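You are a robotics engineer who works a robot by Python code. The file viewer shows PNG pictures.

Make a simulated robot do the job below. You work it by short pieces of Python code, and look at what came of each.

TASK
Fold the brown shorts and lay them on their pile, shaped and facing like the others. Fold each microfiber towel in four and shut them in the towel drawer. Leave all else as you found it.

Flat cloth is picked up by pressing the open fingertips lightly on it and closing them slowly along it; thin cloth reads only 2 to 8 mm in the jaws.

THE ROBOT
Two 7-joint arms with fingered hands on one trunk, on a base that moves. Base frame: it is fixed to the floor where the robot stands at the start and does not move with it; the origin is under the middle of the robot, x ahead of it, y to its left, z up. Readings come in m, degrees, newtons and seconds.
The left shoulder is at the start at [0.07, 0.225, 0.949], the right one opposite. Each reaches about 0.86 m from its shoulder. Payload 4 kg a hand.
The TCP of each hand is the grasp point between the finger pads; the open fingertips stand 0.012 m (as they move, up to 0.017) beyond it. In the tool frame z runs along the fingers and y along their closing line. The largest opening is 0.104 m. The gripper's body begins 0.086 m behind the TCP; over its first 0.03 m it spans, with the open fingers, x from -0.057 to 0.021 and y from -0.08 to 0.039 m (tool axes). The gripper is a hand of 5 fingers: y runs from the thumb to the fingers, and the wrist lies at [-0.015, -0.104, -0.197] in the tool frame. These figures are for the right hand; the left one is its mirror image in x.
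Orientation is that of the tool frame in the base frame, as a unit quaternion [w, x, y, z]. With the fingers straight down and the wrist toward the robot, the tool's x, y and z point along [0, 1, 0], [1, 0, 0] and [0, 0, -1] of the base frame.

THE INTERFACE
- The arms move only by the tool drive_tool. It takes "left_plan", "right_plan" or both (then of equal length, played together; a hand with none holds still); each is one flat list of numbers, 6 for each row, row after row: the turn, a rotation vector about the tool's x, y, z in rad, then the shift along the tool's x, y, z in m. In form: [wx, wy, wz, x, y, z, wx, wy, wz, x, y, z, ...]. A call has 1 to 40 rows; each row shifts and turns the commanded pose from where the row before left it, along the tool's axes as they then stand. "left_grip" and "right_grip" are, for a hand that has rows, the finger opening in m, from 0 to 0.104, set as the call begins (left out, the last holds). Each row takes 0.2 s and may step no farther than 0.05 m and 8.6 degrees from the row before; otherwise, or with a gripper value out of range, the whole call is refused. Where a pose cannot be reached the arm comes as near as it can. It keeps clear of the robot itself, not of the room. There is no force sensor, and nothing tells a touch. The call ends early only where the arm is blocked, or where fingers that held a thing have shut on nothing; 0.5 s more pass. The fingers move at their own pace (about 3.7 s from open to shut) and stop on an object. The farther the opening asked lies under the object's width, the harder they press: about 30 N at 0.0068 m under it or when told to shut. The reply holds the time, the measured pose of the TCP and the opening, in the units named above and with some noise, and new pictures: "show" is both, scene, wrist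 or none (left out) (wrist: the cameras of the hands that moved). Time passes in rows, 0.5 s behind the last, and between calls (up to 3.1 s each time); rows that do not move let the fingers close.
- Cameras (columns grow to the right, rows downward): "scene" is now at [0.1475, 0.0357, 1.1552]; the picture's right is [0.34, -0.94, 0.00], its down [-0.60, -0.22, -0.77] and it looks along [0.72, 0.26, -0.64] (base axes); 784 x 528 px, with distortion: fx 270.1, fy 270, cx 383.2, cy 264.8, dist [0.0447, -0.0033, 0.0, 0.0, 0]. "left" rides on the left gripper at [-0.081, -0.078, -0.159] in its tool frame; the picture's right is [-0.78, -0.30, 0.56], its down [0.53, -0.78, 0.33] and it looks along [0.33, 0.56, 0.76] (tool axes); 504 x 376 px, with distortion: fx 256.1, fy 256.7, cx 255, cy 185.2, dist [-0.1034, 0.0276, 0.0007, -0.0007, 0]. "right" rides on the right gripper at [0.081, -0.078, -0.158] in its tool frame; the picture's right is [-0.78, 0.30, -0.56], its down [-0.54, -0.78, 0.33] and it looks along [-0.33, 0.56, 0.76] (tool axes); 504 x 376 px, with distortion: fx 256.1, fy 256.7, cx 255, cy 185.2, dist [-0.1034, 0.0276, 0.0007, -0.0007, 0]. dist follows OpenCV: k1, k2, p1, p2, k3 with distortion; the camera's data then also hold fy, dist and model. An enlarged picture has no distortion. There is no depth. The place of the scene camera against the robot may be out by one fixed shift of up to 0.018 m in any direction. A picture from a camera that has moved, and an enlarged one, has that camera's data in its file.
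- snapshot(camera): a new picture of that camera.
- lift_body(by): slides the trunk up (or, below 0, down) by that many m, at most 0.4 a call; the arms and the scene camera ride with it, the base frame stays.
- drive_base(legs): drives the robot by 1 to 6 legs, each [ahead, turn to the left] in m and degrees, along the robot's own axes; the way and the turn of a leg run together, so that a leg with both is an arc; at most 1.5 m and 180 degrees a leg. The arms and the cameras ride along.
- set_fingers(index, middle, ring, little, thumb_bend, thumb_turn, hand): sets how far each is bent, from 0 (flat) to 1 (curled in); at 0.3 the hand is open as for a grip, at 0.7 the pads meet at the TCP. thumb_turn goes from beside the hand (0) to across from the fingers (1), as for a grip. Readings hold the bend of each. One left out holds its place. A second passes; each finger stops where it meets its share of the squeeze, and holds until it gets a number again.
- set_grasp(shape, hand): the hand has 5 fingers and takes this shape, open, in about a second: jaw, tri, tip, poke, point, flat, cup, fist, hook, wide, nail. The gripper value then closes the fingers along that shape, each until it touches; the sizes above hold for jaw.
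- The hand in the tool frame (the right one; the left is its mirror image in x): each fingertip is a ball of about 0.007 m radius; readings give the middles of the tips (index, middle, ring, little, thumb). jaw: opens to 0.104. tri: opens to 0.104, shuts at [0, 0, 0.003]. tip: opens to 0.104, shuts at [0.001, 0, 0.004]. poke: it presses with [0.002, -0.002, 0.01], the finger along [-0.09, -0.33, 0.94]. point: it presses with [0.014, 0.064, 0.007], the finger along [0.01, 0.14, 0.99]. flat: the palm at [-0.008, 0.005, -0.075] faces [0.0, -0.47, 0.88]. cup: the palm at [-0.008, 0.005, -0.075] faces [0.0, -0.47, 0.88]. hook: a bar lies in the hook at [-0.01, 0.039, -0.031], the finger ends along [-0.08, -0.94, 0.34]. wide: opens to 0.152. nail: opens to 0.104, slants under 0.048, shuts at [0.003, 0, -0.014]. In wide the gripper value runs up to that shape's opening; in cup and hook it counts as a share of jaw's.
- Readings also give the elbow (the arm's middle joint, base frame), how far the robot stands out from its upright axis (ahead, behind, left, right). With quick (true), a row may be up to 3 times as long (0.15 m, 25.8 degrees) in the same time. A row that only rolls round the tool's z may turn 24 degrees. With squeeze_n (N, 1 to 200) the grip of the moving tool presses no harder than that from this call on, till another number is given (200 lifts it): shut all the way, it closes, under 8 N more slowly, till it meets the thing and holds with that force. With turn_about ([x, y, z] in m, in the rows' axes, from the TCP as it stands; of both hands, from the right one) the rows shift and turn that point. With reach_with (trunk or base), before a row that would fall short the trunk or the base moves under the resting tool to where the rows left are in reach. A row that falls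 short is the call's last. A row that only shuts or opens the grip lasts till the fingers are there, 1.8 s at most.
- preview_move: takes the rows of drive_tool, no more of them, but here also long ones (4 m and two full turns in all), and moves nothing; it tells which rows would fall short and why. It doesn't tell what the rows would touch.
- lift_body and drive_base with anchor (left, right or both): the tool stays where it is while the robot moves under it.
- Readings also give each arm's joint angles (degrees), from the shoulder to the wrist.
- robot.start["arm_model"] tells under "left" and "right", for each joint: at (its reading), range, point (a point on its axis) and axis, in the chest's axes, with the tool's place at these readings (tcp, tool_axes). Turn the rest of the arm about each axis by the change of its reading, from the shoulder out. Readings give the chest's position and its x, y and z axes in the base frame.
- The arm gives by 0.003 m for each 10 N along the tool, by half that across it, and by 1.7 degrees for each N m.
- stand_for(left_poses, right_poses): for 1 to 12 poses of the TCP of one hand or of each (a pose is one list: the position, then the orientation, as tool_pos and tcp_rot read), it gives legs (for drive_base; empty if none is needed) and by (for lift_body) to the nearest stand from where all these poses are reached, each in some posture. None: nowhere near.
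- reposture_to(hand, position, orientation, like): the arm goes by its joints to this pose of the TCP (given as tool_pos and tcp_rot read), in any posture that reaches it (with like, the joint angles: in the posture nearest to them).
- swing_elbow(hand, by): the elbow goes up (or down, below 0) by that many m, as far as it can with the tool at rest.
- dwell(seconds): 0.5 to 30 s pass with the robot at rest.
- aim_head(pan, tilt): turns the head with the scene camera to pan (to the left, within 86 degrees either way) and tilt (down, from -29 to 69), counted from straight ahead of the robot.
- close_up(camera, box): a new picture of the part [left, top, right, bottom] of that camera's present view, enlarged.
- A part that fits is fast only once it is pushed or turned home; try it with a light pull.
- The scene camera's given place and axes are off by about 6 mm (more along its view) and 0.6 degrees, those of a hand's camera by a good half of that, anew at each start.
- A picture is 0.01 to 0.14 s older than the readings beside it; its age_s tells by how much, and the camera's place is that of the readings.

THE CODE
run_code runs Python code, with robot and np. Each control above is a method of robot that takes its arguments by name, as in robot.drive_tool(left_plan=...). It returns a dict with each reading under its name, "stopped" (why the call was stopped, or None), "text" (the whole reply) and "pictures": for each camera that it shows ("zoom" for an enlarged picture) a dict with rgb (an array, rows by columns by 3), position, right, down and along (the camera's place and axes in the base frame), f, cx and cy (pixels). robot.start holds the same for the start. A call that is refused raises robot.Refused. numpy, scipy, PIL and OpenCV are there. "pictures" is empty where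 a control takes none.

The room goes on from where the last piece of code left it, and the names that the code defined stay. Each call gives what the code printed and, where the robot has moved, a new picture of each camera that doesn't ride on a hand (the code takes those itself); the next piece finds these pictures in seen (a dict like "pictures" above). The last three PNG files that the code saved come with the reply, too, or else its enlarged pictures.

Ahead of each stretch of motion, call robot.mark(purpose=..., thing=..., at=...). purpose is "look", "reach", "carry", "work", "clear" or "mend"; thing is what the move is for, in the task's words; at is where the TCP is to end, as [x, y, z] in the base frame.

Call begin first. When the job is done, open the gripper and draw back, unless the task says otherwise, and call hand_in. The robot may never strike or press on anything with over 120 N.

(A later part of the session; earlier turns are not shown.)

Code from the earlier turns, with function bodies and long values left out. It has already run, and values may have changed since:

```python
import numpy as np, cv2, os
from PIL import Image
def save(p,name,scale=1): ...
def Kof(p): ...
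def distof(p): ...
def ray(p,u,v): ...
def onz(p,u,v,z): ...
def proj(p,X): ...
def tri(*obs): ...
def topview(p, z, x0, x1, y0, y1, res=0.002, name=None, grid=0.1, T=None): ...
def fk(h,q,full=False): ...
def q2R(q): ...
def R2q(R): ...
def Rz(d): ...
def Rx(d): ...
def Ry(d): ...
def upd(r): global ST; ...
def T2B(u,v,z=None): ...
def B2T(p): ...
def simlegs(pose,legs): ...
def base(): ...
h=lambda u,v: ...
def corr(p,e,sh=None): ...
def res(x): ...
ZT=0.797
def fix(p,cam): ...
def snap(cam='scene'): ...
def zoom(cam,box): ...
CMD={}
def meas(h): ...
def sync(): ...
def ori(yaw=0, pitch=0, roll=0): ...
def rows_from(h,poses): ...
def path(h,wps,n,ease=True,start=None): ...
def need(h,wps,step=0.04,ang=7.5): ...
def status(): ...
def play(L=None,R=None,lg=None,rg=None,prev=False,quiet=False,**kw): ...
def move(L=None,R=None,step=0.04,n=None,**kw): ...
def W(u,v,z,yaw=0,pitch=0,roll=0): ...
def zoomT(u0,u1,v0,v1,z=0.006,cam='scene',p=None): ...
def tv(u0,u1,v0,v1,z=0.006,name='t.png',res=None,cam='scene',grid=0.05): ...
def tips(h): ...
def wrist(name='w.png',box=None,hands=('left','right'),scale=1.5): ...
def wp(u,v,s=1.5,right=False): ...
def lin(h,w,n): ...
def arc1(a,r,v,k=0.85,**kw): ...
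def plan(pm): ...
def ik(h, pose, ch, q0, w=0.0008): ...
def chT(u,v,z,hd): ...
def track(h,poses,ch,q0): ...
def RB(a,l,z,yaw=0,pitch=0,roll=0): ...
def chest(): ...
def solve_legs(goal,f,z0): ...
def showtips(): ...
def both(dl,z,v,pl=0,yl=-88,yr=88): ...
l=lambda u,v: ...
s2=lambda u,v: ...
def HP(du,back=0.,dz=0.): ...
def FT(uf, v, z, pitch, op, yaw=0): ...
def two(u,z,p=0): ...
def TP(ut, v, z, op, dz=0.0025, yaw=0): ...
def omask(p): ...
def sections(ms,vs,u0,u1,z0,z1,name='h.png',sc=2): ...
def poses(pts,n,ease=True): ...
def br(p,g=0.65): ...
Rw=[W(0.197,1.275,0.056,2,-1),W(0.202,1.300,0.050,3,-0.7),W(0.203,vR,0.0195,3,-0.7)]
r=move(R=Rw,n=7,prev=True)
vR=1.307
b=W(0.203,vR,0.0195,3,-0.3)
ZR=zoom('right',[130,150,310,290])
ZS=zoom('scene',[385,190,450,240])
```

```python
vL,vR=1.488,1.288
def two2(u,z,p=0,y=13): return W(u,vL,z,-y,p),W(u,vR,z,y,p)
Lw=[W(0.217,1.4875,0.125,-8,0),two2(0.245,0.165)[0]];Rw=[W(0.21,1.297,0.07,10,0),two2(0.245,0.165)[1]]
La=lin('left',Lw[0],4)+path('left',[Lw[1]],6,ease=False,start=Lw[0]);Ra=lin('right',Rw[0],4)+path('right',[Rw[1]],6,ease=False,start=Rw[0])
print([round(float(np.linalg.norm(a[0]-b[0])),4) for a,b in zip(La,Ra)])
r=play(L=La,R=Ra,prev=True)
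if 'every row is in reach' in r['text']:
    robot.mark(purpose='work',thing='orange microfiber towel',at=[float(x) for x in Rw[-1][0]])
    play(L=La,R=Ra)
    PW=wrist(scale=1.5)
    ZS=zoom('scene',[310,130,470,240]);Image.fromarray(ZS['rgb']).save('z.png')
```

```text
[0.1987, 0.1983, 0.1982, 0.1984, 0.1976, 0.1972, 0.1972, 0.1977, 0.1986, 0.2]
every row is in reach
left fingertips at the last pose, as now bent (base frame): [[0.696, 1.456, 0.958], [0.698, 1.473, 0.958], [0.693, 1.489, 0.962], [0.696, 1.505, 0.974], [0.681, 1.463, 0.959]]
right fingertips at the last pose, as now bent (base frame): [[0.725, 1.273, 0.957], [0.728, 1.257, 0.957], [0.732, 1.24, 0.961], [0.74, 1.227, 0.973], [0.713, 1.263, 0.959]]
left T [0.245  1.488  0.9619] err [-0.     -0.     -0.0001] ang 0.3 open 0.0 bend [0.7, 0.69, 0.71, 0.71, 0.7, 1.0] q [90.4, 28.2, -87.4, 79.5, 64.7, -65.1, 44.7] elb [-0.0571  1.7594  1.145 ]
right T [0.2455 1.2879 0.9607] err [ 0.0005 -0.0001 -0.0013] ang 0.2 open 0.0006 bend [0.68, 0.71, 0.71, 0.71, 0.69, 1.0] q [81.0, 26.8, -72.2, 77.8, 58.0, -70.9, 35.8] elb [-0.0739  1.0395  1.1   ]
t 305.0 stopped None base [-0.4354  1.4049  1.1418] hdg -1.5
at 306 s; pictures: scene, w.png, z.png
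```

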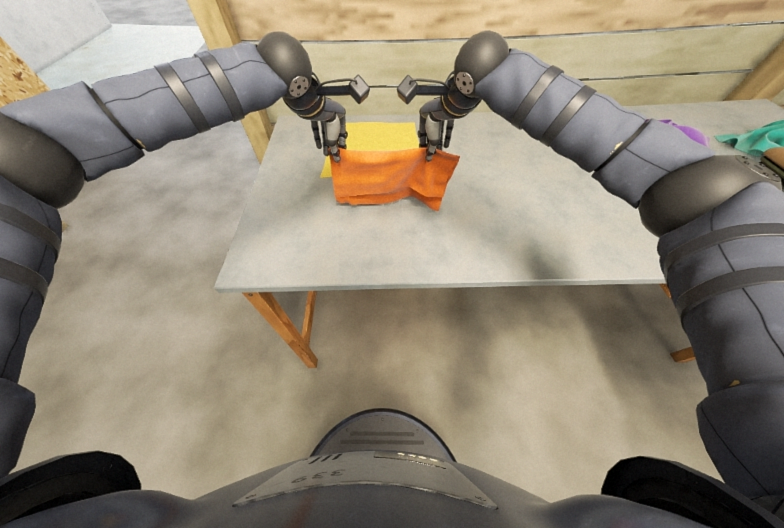

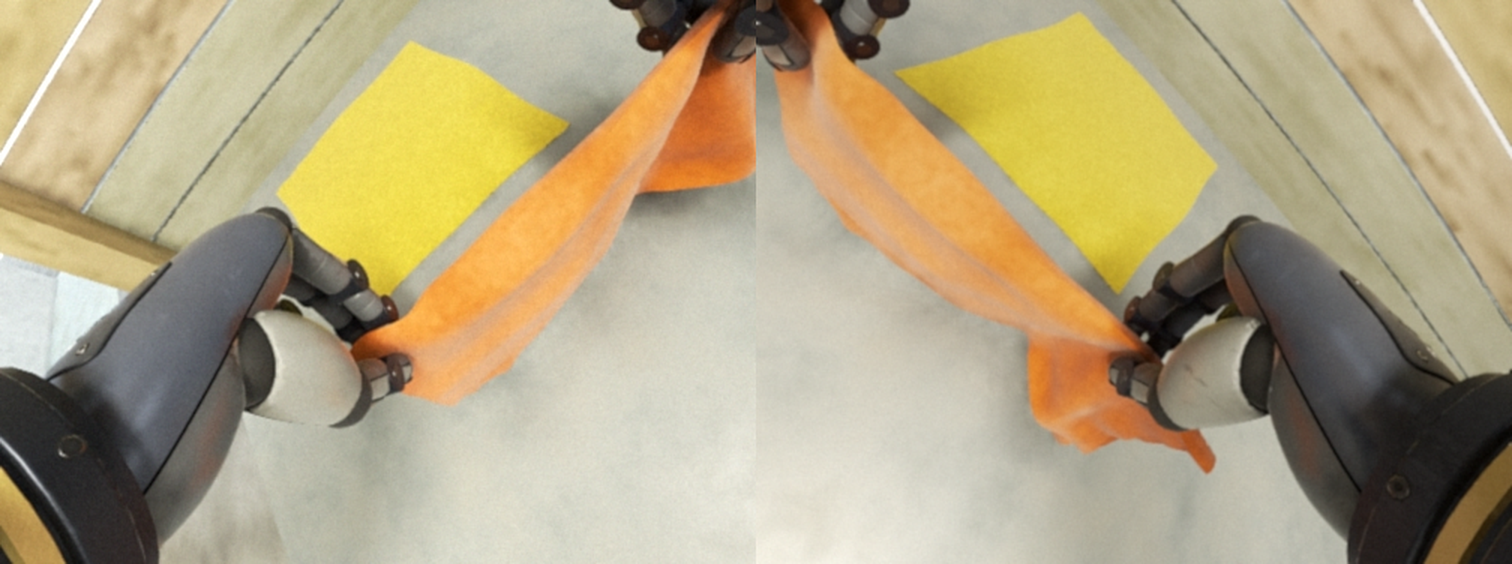

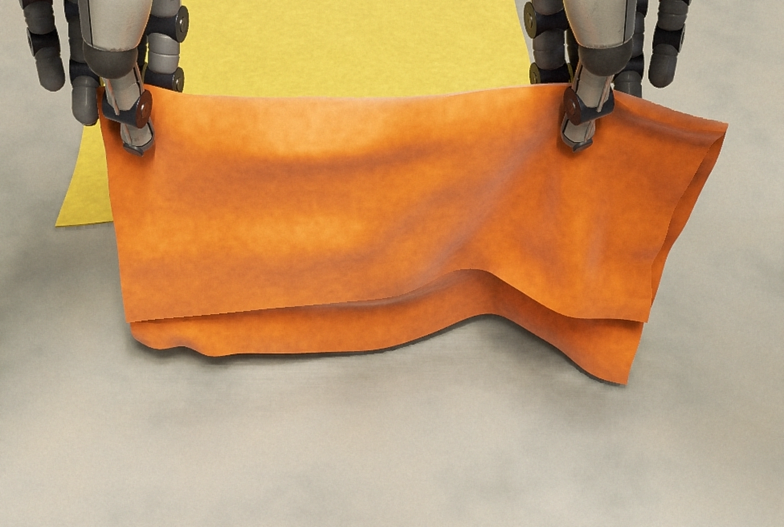

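```python
ZL=zoom('left',[262,200,372,282]);ZR=zoom('right',[165,210,315,322])
Image.fromarray(np.hstack([br(ZL,0.9),br(ZR,0.9)])).resize((1512,564),Image.LANCZOS).save('w.png')
def epi(p,px,q):
    o,d=ray(p,*px);out=[]
    for z in (0.005,0.02,0.035,0.05,0.065,0.08):
        X=o+d*(ZT+z-o[2])/d[2];out.append((z,np.round(B2T(X)[:2],3).tolist(),np.round(proj(q,X)[0]*1.5).tolist()))
    return out
for nm,px,q in (('nearL',(130,321),ZL),('farL',(137,340),ZL),('nearR',(648,322),ZR),('farR',(627,384),ZR)):
    print(nm);[print('  ',e) for e in epi(ZS,px,q)]
```

```text
nearL
   (0.005, [0.283, 1.522], [202.0, 328.0])
   (0.02, [0.265, 1.519], [231.0, 377.0])
   (0.035, [0.248, 1.515], [265.0, 434.0])
   (0.05, [0.231, 1.511], [305.0, 500.0])
   (0.065, [0.214, 1.507], [351.0, 578.0])
   (0.08, [0.196, 1.504], [407.0, 671.0])
farL
   (0.005, [0.266, 1.517], [268.0, 376.0])
   (0.02, [0.25, 1.513], [301.0, 429.0])
   (0.035, [0.233, 1.51], [339.0, 490.0])
   (0.05, [0.216, 1.506], [384.0, 561.0])
   (0.065, [0.199, 1.503], [437.0, 646.0])
   (0.08, [0.182, 1.499], [501.0, 748.0])
nearR
   (0.005, [0.276, 1.222], [341.0, 296.0])
   (0.02, [0.259, 1.227], [321.0, 335.0])
   (0.035, [0.242, 1.232], [298.0, 380.0])
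   (0.05, [0.224, 1.238], [272.0, 432.0])
   (0.065, [0.207, 1.243], [240.0, 494.0])
   (0.08, [0.19, 1.248], [203.0, 569.0])
farR
   (0.005, [0.225, 1.241], [183.0, 419.0])
   (0.02, [0.21, 1.246], [154.0, 468.0])
   (0.035, [0.194, 1.25], [120.0, 526.0])
   (0.05, [0.178, 1.255], [80.0, 593.0])
   (0.065, [0.163, 1.259], [32.0, 674.0])
   (0.08, [0.147, 1.264], [-27.0, 772.0])
at 306 s; pictures: w.png
```

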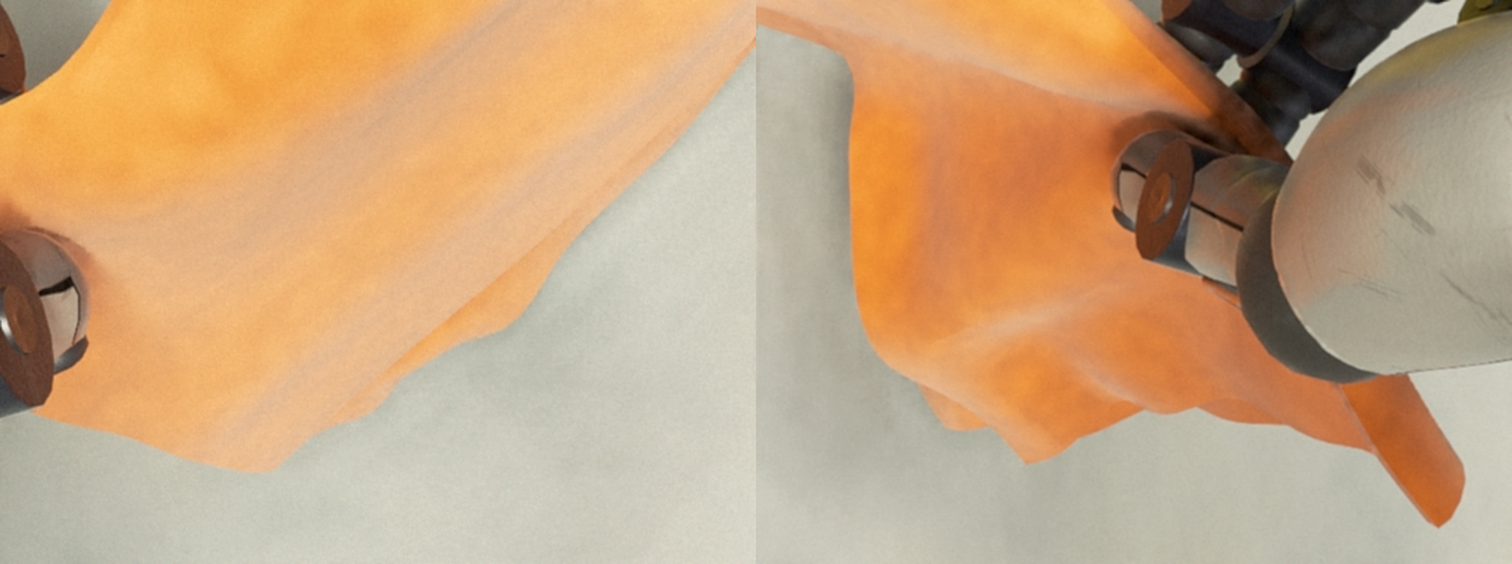

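```python
def P2(pts,y=13): return [two2(*p,y=y)[0] for p in pts],[two2(*p,y=y)[1] for p in pts]
A=P2([(0.16,0.182,-3),(0.075,0.172,-6)])
Bp=P2([(0.105,0.142,-7),(0.14,0.116,-8),(0.195,0.068,-10),(0.243,0.034,-12)])
La=path('left',A[0],8);Ra=path('right',A[1],8)
Lb=path('left',Bp[0],14,start=La[-1]);Rb=path('right',Bp[1],14,start=Ra[-1])
r=play(L=La+Lb,R=Ra+Rb,prev=True)
if 'every row is in reach' in r['text']:
    robot.mark(purpose='work',thing='orange microfiber towel',at=[float(x) for x in Rb[-1][0]])
    play(L=La+Lb,R=Ra+Rb)
    wrist(scale=1.5);tv(0.0,0.36,1.19,1.55)
```

```text
every row is in reach
left fingertips at the last pose, as now bent (base frame): [[0.693, 1.456, 0.826], [0.695, 1.473, 0.826], [0.691, 1.489, 0.831], [0.697, 1.505, 0.842], [0.678, 1.463, 0.83]]
right fingertips at the last pose, as now bent (base frame): [[0.722, 1.273, 0.824], [0.724, 1.255, 0.825], [0.729, 1.239, 0.829], [0.737, 1.226, 0.841], [0.709, 1.261, 0.828]]
left T [0.2426 1.4884 0.8305] err [-0.0004  0.0004 -0.0005] ang 0.1 open 0.0 bend [0.7, 0.69, 0.71, 0.71, 0.7, 1.0] q [80.2, 20.5, -90.5, 63.2, 68.9, -61.5, 36.2] elb [-0.0469  1.7176  1.089 ]
right T [0.2441 1.2883 0.829 ] err [ 0.0011  0.0003 -0.002 ] ang 0.3 open 0.0006 bend [0.68, 0.71, 0.71, 0.71, 0.69, 1.0] q [73.6, 19.2, -77.1, 60.7, 61.4, -66.2, 28.0] elb [-0.067   1.0809  1.057 ]
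t 311.2 stopped None base [-0.4353  1.4051  1.1424] hdg -1.5
at 311 s; pictures: scene, w.png, t.png
```

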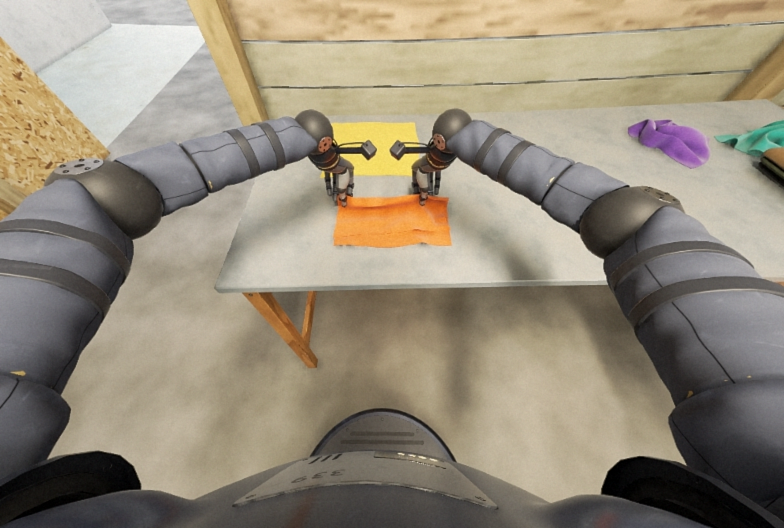

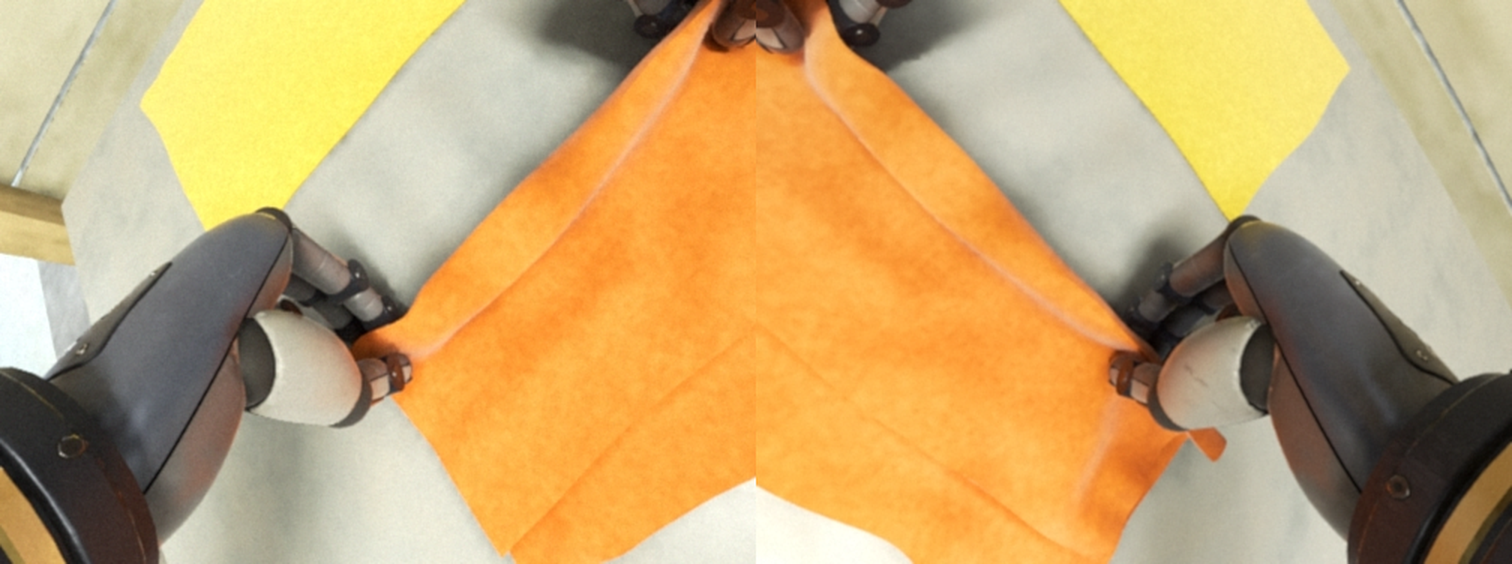

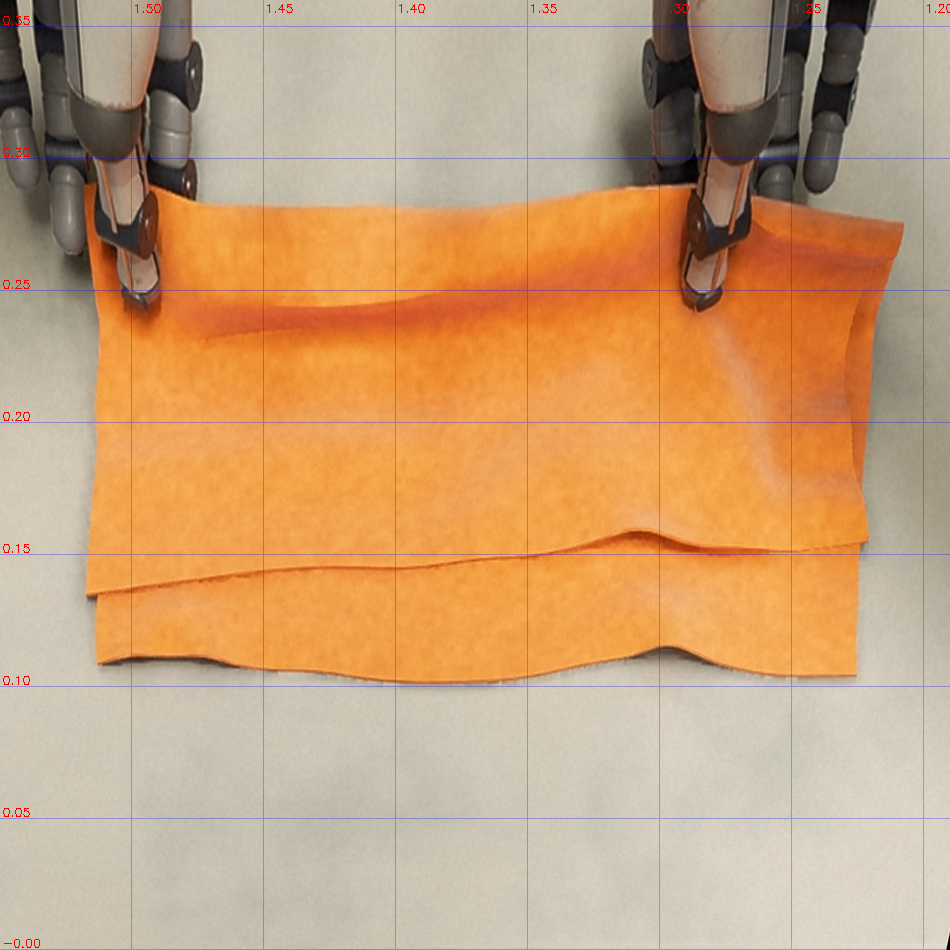

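```python
a,b=two2(0.246,0.036,-10);a2,b2=two2(0.243,0.075,-5)
La=lin('left',a,4);Ra=lin('right',b,4)
Lw=[a2,W(0.19,1.486,0.075,-8,2),W(0.135,1.485,0.045,-5,6)];Rw=[b2,W(0.19,1.27,0.075,8,2),W(0.140,1.255,0.045,5,5)]
La+=path('left',Lw,10,start=a);Ra+=path('right',Rw,10,start=b)
r=play(L=La,R=Ra,prev=True)
if 'every row is in reach' in r['text']:
    play(L=La,R=Ra,lg=0.050,rg=0.070)
    showtips()
    tv(0.06,0.32,1.36,1.56,cam='left',name='a.png',grid=0.02,res=0.0004)
    tv(0.06,0.32,1.18,1.38,cam='right',name='b.png',grid=0.02,res=0.0004)
    Image.fromarray(np.hstack([np.array(Image.open(n)) for n in('a.png','b.png')])).save('w.png')
    tv(0.0,0.36,1.19,1.55)
```

```text
every row is in reach
left fingertips at the last pose, as now bent (base frame): [[0.589, 1.438, 0.839], [0.588, 1.455, 0.839], [0.581, 1.471, 0.842], [0.58, 1.487, 0.854], [0.572, 1.444, 0.838]]
right fingertips at the last pose, as now bent (base frame): [[0.627, 1.225, 0.837], [0.626, 1.207, 0.837], [0.628, 1.19, 0.841], [0.631, 1.175, 0.853], [0.612, 1.215, 0.837]]
left T [0.1347 1.4858 0.8423] err [-0.0003  0.0008  0.0003] ang 0.3 open 0.0493 bend [0.51, 0.51, 0.51, 0.51, 0.51, 1.0] q [77.9, 36.2, -95.9, 108.4, 33.5, -70.0, 81.5] elb [-0.0855  1.8009  1.082 ]
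right T [0.14   1.2547 0.8402] err [ 0.     -0.0003 -0.0018] ang 0.2 open 0.0679 bend [0.43, 0.43, 0.43, 0.45, 0.45, 0.99] q [64.8, 42.5, -78.8, 107.6, 33.5, -68.2, 64.2] elb [-0.1423  0.9645  1.036 ]
t 314.5 stopped None base [-0.4355  1.4048  1.1419] hdg -1.5
left [[0.1665 1.4771 0.0374]
 [0.1683 1.494  0.0374]
 [0.1696 1.5096 0.0415]
 [0.1021 1.4886 0.032 ]] [[-0.0059, 0.0322, 0.0041], [0.0111, 0.0326, 0.0042], [0.0267, 0.0329, 0.0002], [0.0428, 0.0353, -0.012], [0.0, -0.0331, 0.003]]
right [[0.1816 1.2637 0.0365]
 [0.183  1.2476 0.0355]
 [0.1842 1.2307 0.0406]
 [0.0976 1.251  0.0288]] [[0.0052, 0.0421, 0.0034], [-0.0109, 0.0419, 0.0044], [-0.0279, 0.042, -0.0007], [-0.0425, 0.0409, -0.012], [0.0002, -0.0431, 0.0036]]
at 314 s; pictures: scene, b.png, w.png, t.png
```

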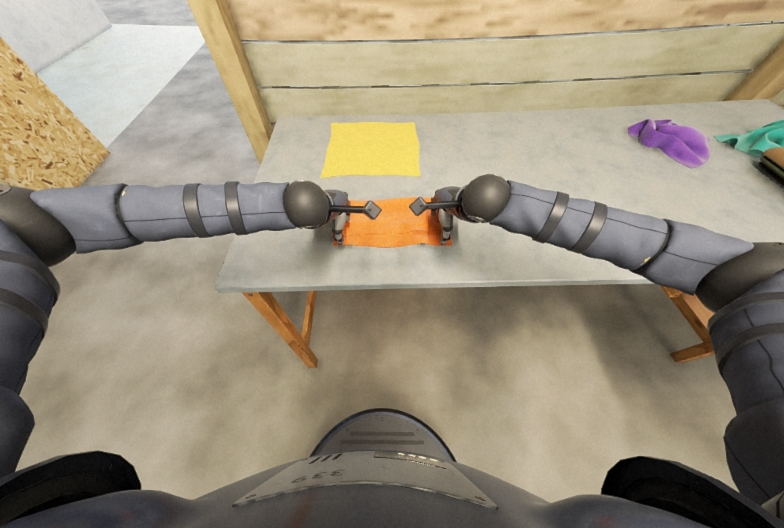

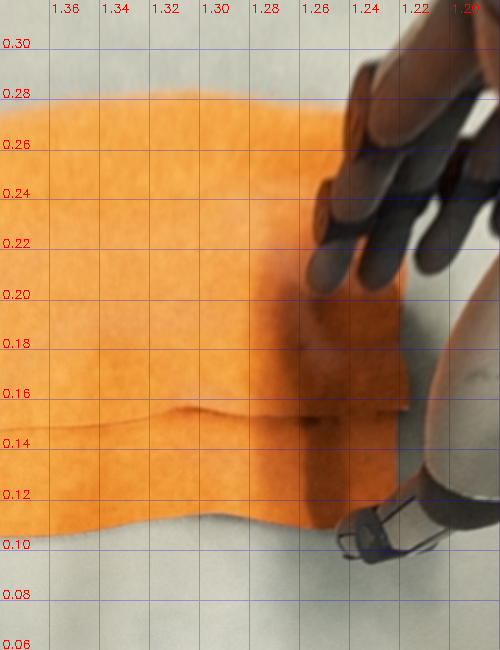

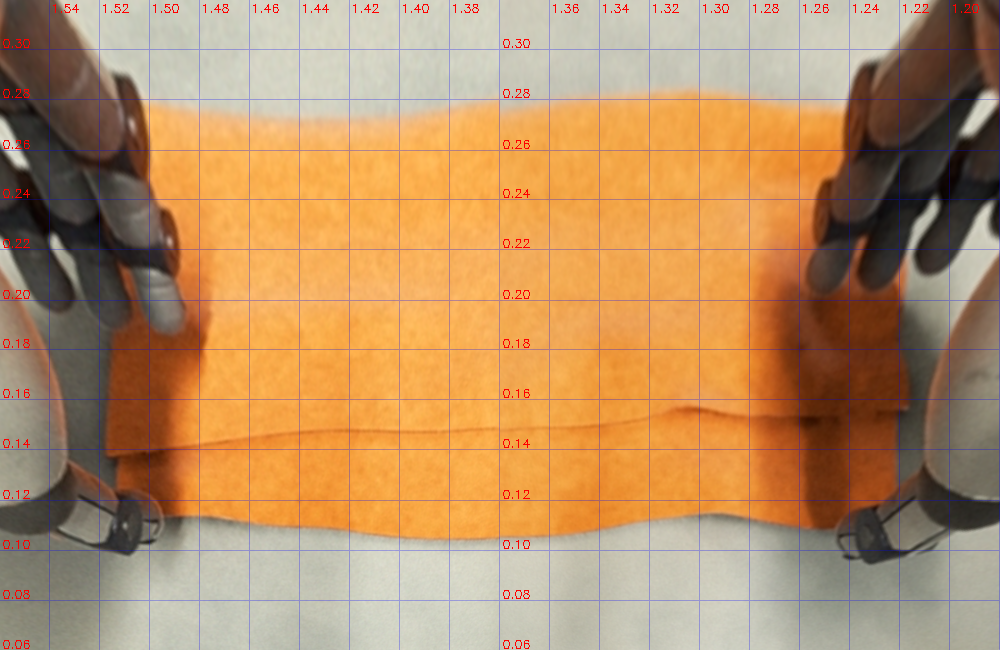

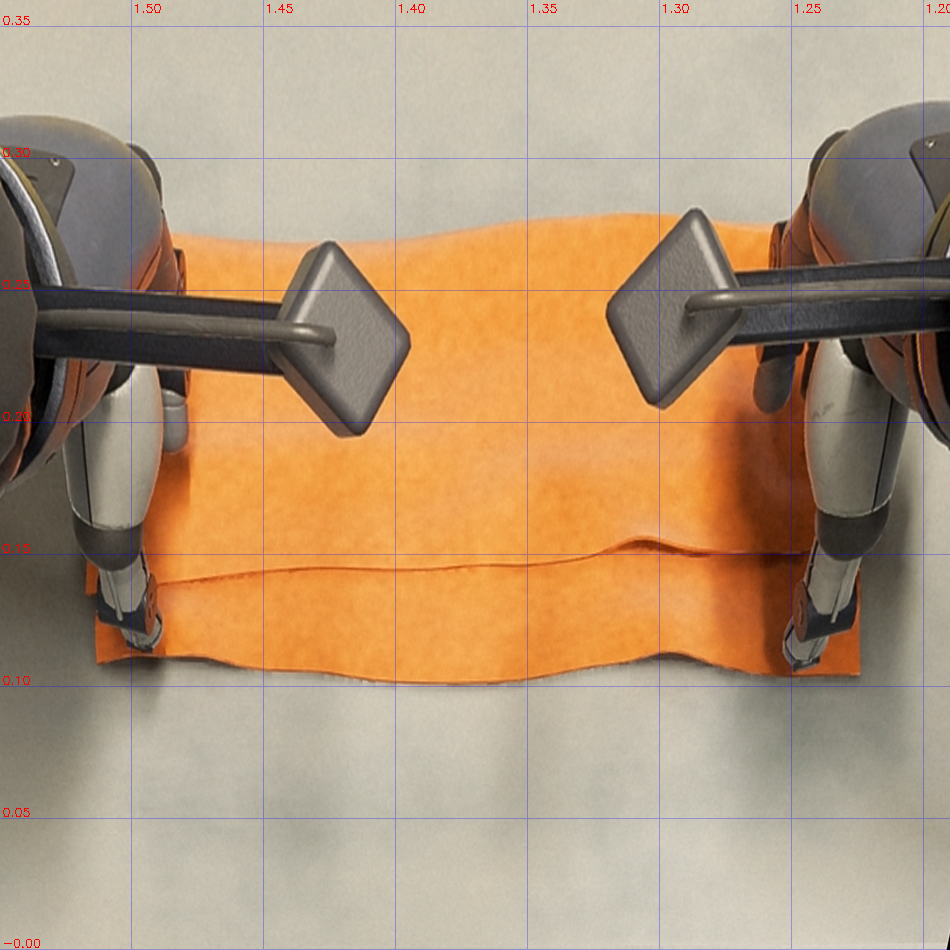

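```python
a=TP(0.103,1.488,0.0052,0.050,0.0075,-5);b=TP(0.099,1.251,0.0062,0.069,0.0075,5)
move(L=[a],R=[b],n=4,quiet=True)
showtips()
a=TP(0.103,1.488,0.0052,0.028,0.0075,-5);b=TP(0.099,1.251,0.0062,0.045,0.0075,5)
play(L=lin('left',a,4),R=lin('right',b,4),lg=0.028,rg=0.045)
showtips()
def wtv(u0,u1,vl,vr,res=0.0004,grid=0.02,z=0.006):
    tv(u0,u1,vl[0],vl[1],cam='left',name='a.png',grid=grid,res=res,z=z);A_=np.array(Image.open('a.png'))
    tv(u0,u1,vr[0],vr[1],cam='right',name='a.png',grid=grid,res=res,z=z);B_=np.array(Image.open('a.png'))
    import os;os.remove('a.png')
    Image.fromarray(np.hstack([A_,B_])).save('w.png')
wtv(0.06,0.32,(1.36,1.56),(1.18,1.38))
tv(0.0,0.36,1.19,1.55);
```

```text
left [[0.1667 1.4766 0.0114]
 [0.1686 1.4935 0.0114]
 [0.1697 1.5091 0.0155]
 [0.1024 1.488  0.0054]] [[-0.0059, 0.0322, 0.0041], [0.0111, 0.0326, 0.0042], [0.0267, 0.0329, 0.0002], [0.0428, 0.0353, -0.012], [0.0, -0.0331, 0.003]]
right [[0.1824 1.2635 0.0118]
 [0.1838 1.2474 0.0108]
 [0.185  1.2305 0.0158]
 [0.0983 1.2508 0.0042]] [[0.0052, 0.0421, 0.0034], [-0.0109, 0.0419, 0.0044], [-0.0279, 0.042, -0.0007], [-0.0421, 0.0417, -0.0113], [0.0002, -0.0431, 0.0036]]
left T [0.1233 1.4862 0.8161] err [-0.0003  0.      0.0002] ang 0.2 open 0.027 bend [0.6, 0.59, 0.59, 0.59, 0.6, 1.0] q [74.0, 36.9, -98.5, 110.9, 22.8, -69.8, 87.5] elb [-0.0921  1.8039  1.063 ]
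right T [0.1289 1.2536 0.816 ] err [ 0.0006  0.0001 -0.0009] ang 0.2 open 0.0415 bend [0.53, 0.53, 0.53, 0.53, 0.55, 1.0] q [61.6, 43.7, -80.8, 109.4, 26.8, -66.0, 68.2] elb [-0.1521  0.9598  1.025 ]
t 316.9 stopped None base [-0.4356  1.4048  1.1418] hdg -1.5
left [[0.1427 1.4784 0.0118]
 [0.1451 1.4958 0.0121]
 [0.1475 1.5115 0.016 ]
 [0.1037 1.4883 0.0062]] [[-0.0061, 0.0196, 0.0038], [0.0114, 0.0206, 0.0037], [0.0273, 0.0223, 0.0001], [0.0428, 0.0233, -0.012], [0.0004, -0.0204, 0.0024]]
right [[0.1575 1.2627 0.0117]
 [0.1589 1.2448 0.0116]
 [0.1615 1.2282 0.0159]
 [0.101  1.2513 0.0059]] [[0.0065, 0.0291, 0.0039], [-0.0115, 0.0288, 0.0041], [-0.0283, 0.0304, 0.0], [-0.0418, 0.0326, -0.0124], [0.0002, -0.0285, 0.0026]]
at 317 s; pictures: scene, w.png, t.png
```

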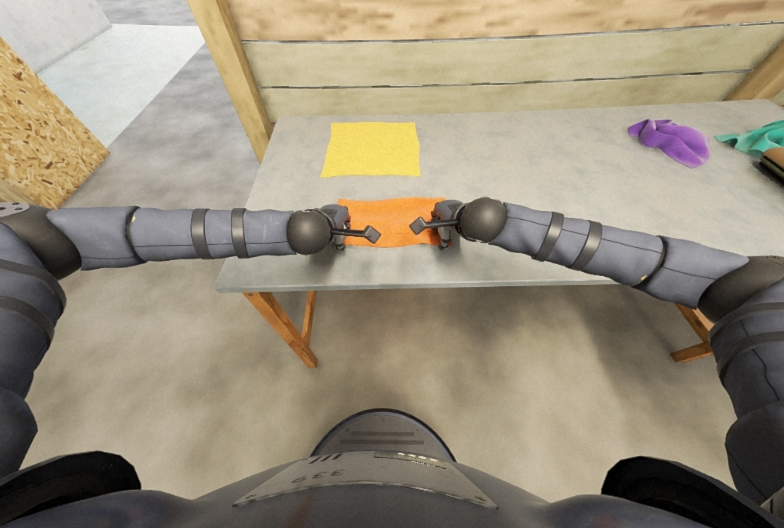

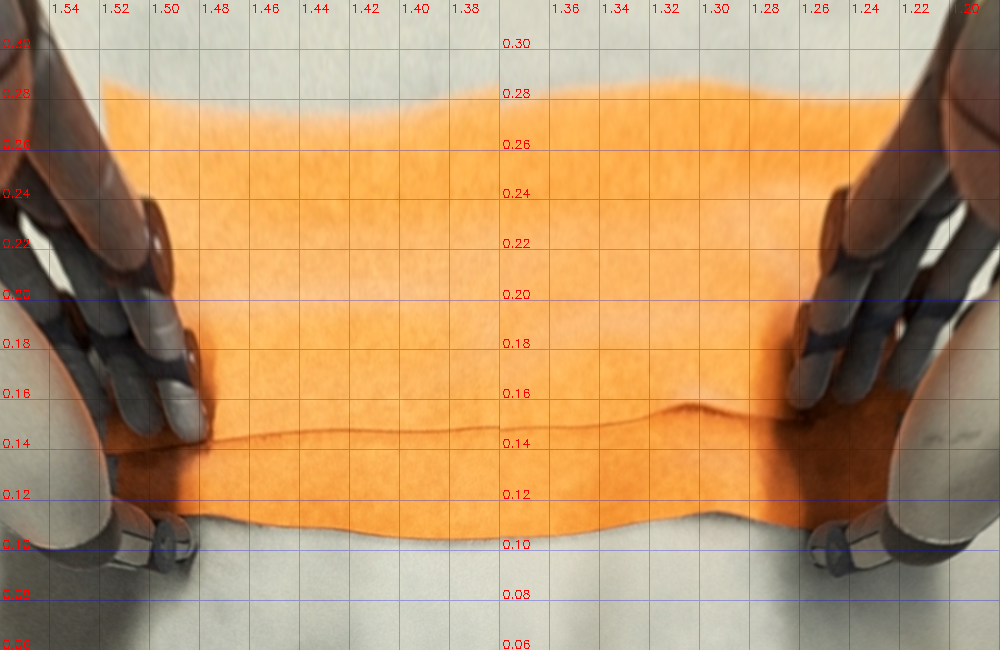

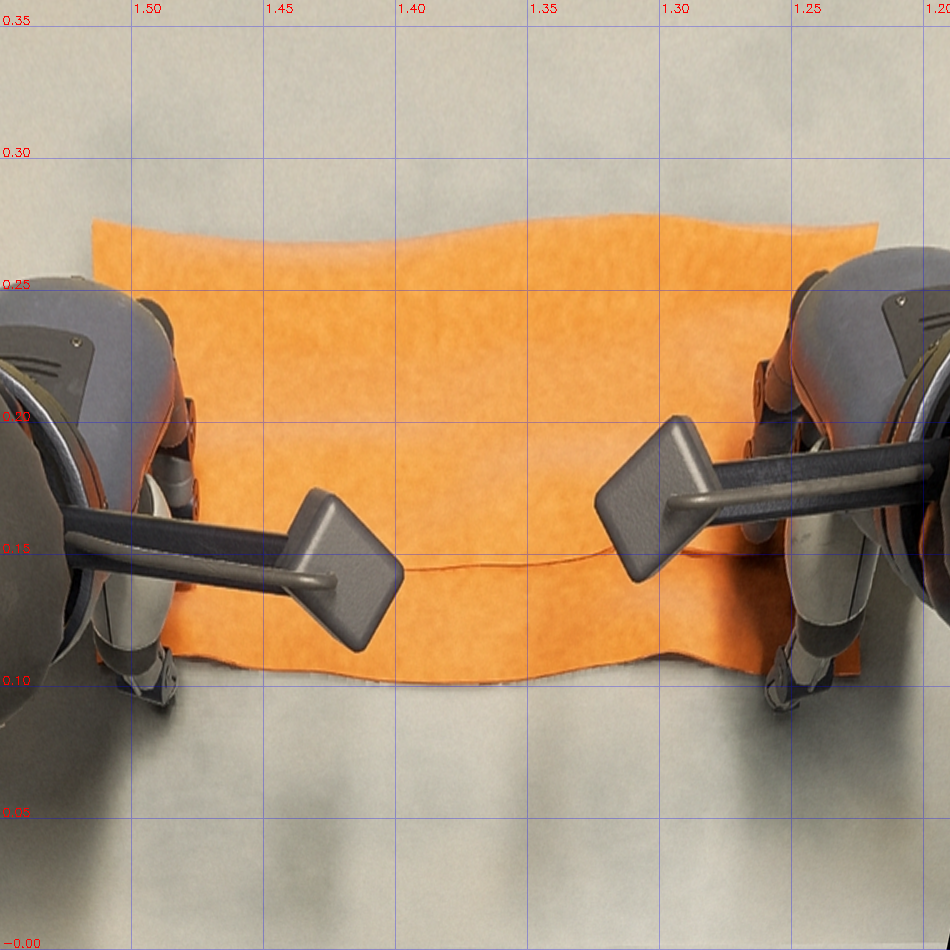

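```python
a=TP(0.103,1.488,0.0052,0.037,0.0065,-5);b=TP(0.099,1.251,0.0062,0.054,0.0065,5)
a1=TP(0.103,1.488,0.0050,0.037,0.0040,-5);b1=TP(0.099,1.251,0.0058,0.054,0.0037,5)
play(L=lin('left',a,2)+[a1],R=lin('right',b,2)+[b1],lg=0.037,rg=0.054,quiet=True)
showtips()
a=TP(0.103,1.488,0.0050,0.026,0.0040,-5);b=TP(0.099,1.251,0.0058,0.038,0.0037,5)
play(L=lin('left',a,3),R=lin('right',b,3),lg=0.026,rg=0.038)
showtips()
wtv(0.06,0.32,(1.36,1.56),(1.18,1.38))
```

```text
left [[0.1541 1.4769 0.0086]
 [0.1544 1.4939 0.0082]
 [0.1561 1.5102 0.013 ]
 [0.1001 1.4887 0.0054]] [[-0.0062, 0.0261, 0.0042], [0.0108, 0.025, 0.0045], [0.0271, 0.0257, -0.0003], [0.0429, 0.0278, -0.0115], [0.0011, -0.0287, 0.003]]
right [[0.1664 1.2633 0.0078]
 [0.1681 1.2461 0.0079]
 [0.171  1.2295 0.0124]
 [0.0957 1.2514 0.0041]] [[0.0061, 0.0337, 0.0044], [-0.0112, 0.0339, 0.0043], [-0.028, 0.0355, -0.0002], [-0.0431, 0.0364, -0.012], [0.0007, -0.0379, 0.0043]]
left T [0.1229 1.4865 0.8141] err [-0.0001  0.0002  0.0001] ang 0.3 open 0.0242 bend [0.62, 0.62, 0.6, 0.59, 0.61, 1.0] q [74.9, 36.4, -97.4, 108.7, 29.8, -69.0, 84.0] elb [-0.0894  1.8015  1.067 ]
right T [0.1257 1.2528 0.8126] err [ 0.0006 -0.0005 -0.002 ] ang 0.3 open 0.031 bend [0.66, 0.6, 0.6, 0.6, 0.62, 1.0] q [62.2, 43.2, -80.4, 108.1, 31.2, -66.8, 66.1] elb [-0.1498  0.9615  1.026 ]
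t 319.2 stopped None base [-0.4353  1.4047  1.1417] hdg -1.5
left [[0.1402 1.4788 0.0092]
 [0.1423 1.4955 0.0091]
 [0.1455 1.5115 0.0119]
 [0.1086 1.4866 0.0069]] [[-0.0062, 0.0177, 0.0026], [0.0106, 0.0184, 0.0027], [0.0268, 0.0205, 0.0001], [0.0432, 0.0236, -0.0115], [-0.0011, -0.0145, 0.0018]]
right [[0.14   1.2595 0.008 ]
 [0.1476 1.2444 0.0075]
 [0.1494 1.226  0.01  ]
 [0.1166 1.2539 0.0106]] [[0.0054, 0.0148, 0.0016], [-0.0103, 0.0209, 0.0025], [-0.0288, 0.0212, 0.0], [-0.0438, 0.023, -0.0121], [0.0019, -0.0088, -0.0026]]
at 320 s; pictures: scene, w.png
```

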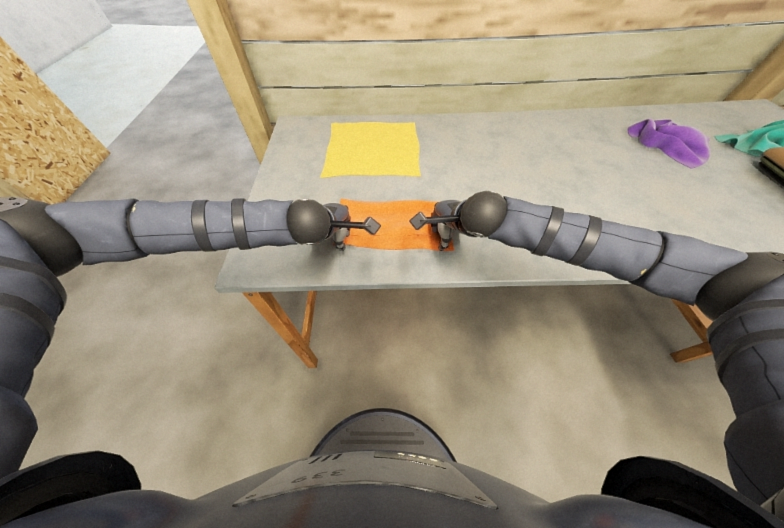

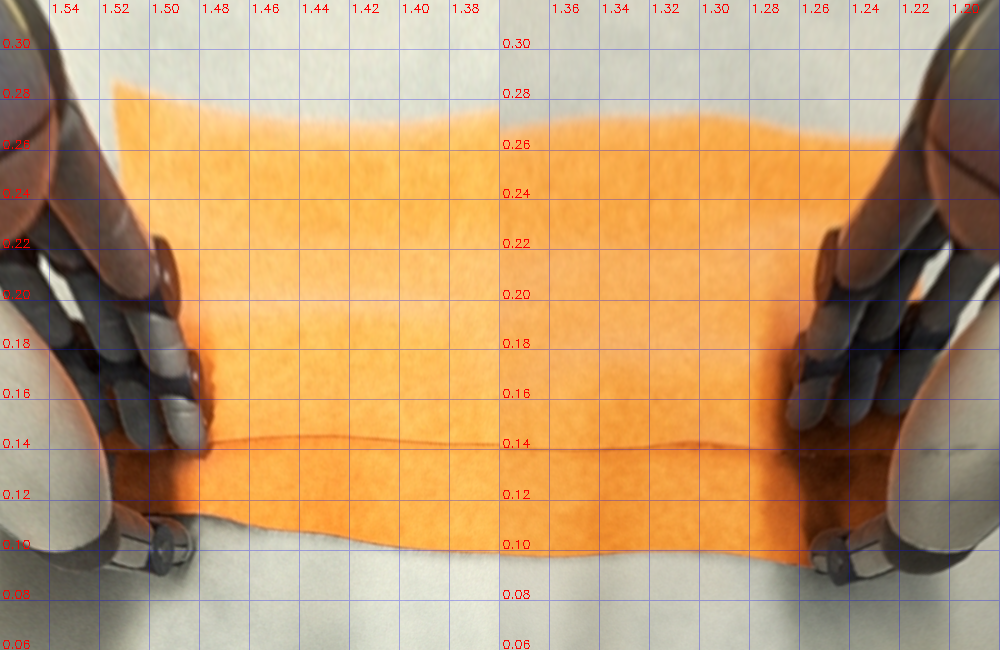

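```python
wrist(box=[215,150,365,290],scale=1.2)
tv(0.0,0.36,1.19,1.55);
for hh in('left','right'): print(B2T(CMD[hh][0])-[0,0,ZT])
```

```text
[0.123  1.4862 0.017 ]
[0.1251 1.2533 0.0176]
at 320 s; pictures: w.png, t.png
```

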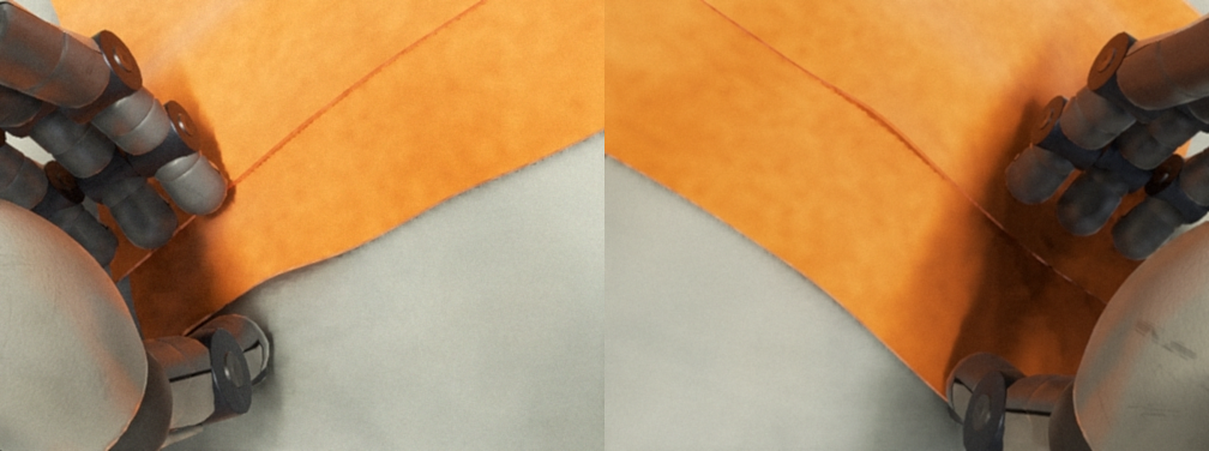

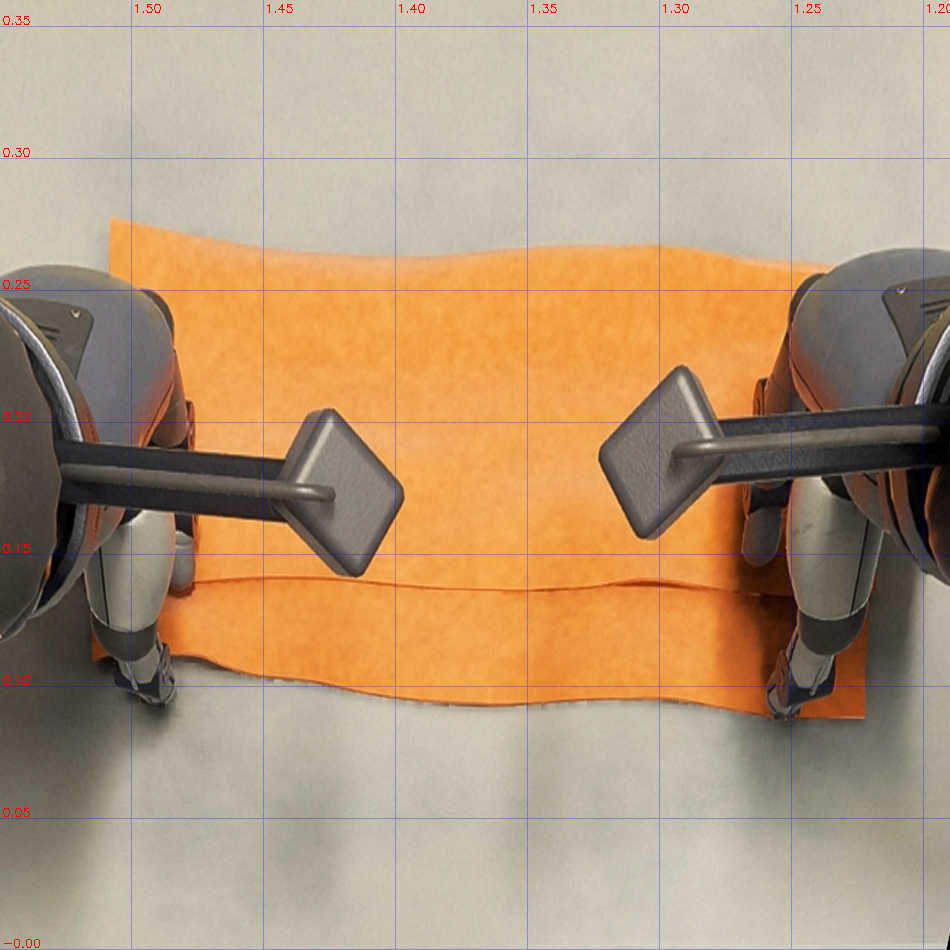

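```python
vL,vR=1.489,1.250
robot.mark(purpose='mend',thing='orange microfiber towel',at=[float(x) for x in W(0.13,vR,0.013)[0]])
a0=W(0.124,1.487,0.028,-4,4);b0=W(0.124,1.252,0.029,4,3)
a1=TP(0.120,vL,0.016,0.006,0.0015,-3);b1=TP(0.100,vR,0.017,0.014,0.0015,3)
a2=TP(0.120,vL,0.0040,0.006,0.0015,-3);b2=TP(0.100,vR,0.0050,0.014,0.0015,3)
La=[a0]+path('left',[a1],3,False,a0)+path('left',[a2],2,False,a1);Ra=[b0]+path('right',[b1],3,False,b0)+path('right',[b2],2,False,b1)
play(L=La,R=Ra,lg=0.006,rg=0.014,quiet=True)
showtips()
a=TP(0.120,vL,0.0040,0.056,0.0022,-3);b=TP(0.100,vR,0.0050,0.056,0.0022,3)
play(L=lin('left',a,9),R=lin('right',b,8)+[b],lg=0.056,rg=0.056)
showtips()
wtv(0.06,0.32,(1.36,1.56),(1.18,1.38))
wrist('z.png',box=[215,130,375,290],scale=1.2);
```

```text
left [[0.14   1.4812 0.0057]
 [0.1413 1.4991 0.0065]
 [0.1424 1.5152 0.0102]
 [0.1203 1.4895 0.0059]] [[-0.0067, 0.01, 0.004], [0.0112, 0.0104, 0.0033], [0.0274, 0.0109, -0.0003], [0.0435, 0.0124, -0.0126], [0.0005, -0.01, 0.0024]]
right [[0.1275 1.2565 0.0069]
 [0.1294 1.241  0.007 ]
 [0.1312 1.2234 0.0107]
 [0.0997 1.2498 0.0057]] [[0.0051, 0.0129, 0.0038], [-0.0105, 0.0139, 0.0038], [-0.0282, 0.015, 0.0002], [-0.0434, 0.0167, -0.0124], [-0.0001, -0.0153, 0.0034]]
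left T [0.1547 1.4876 0.8128] err [-0.0006  0.0005  0.0007] ang 0.2 open 0.0143 bend [0.7, 0.68, 0.71, 0.71, 0.62, 1.0] q [76.5, 33.2, -96.4, 99.6, 37.2, -66.6, 79.0] elb [-0.0785  1.7858  1.073 ]
right T [0.136  1.2519 0.8135] err [0.0007 0.0001 0.0004] ang 0.2 open 0.058 bend [0.48, 0.48, 0.49, 0.48, 0.47, 1.0] q [63.9, 41.4, -80.6, 104.8, 34.1, -67.9, 66.0] elb [-0.1406  0.9693  1.03  ]
t 324.2 stopped None base [-0.4361  1.4048  1.1417] hdg -1.5
left [[0.1622 1.4808 0.0057]
 [0.1651 1.4976 0.0059]
 [0.161  1.5156 0.0091]
 [0.1372 1.4893 0.0068]] [[-0.0065, 0.0077, 0.0034], [0.0105, 0.0097, 0.0032], [0.0282, 0.0048, -0.0001], [0.042, 0.0065, -0.0122], [0.0007, -0.0176, 0.0014]]
right [[0.1707 1.2594 0.0077]
 [0.1715 1.2426 0.0061]
 [0.1727 1.2262 0.0105]
 [0.0974 1.2499 0.0057]] [[0.0057, 0.035, 0.003], [-0.0112, 0.0348, 0.0046], [-0.0276, 0.0353, 0.0001], [-0.0425, 0.0379, -0.0122], [0.0, -0.0388, 0.0025]]
at 324 s; pictures: scene, w.png, z.png
```

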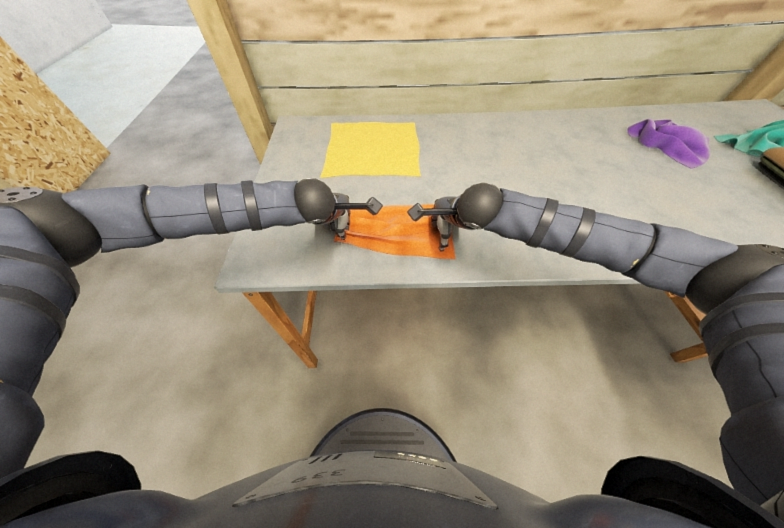

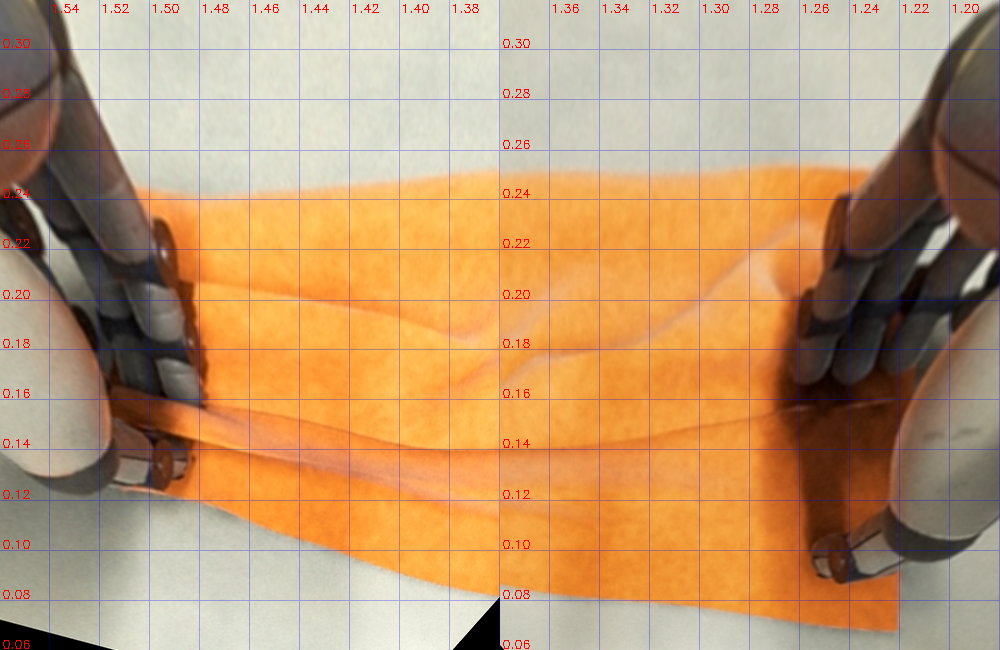

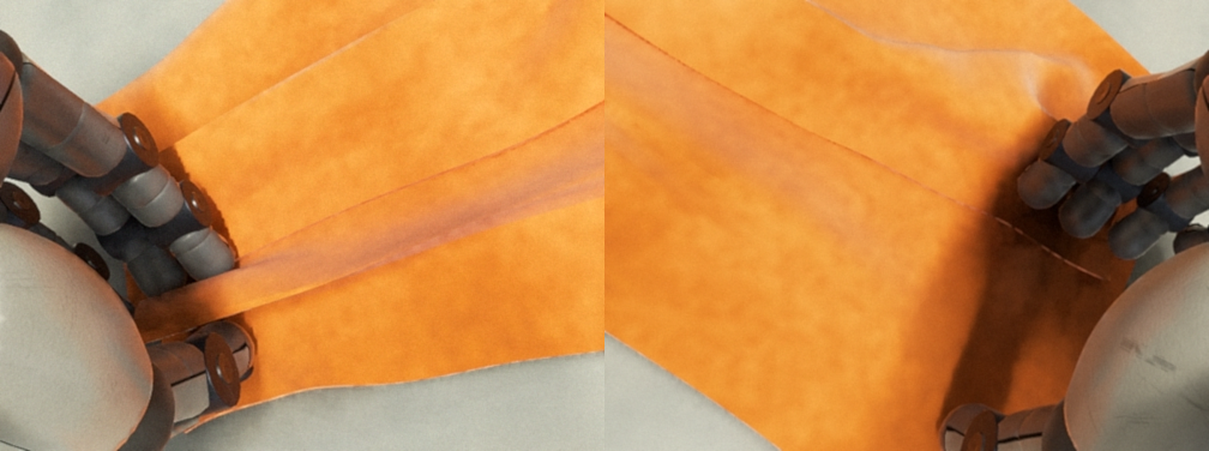

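```python
ZL=zoom('left',[235,190,335,265]);Image.fromarray(br(ZL,0.75)).resize((1008,752),Image.LANCZOS).save('w.png')
ZS=zoom('scene',[320,205,390,255]);Image.fromarray(br(ZS,0.8)).save('z.png')
tv(0.0,0.36,1.19,1.55);
```

```text
at 324 s; pictures: w.png, z.png, t.png
```

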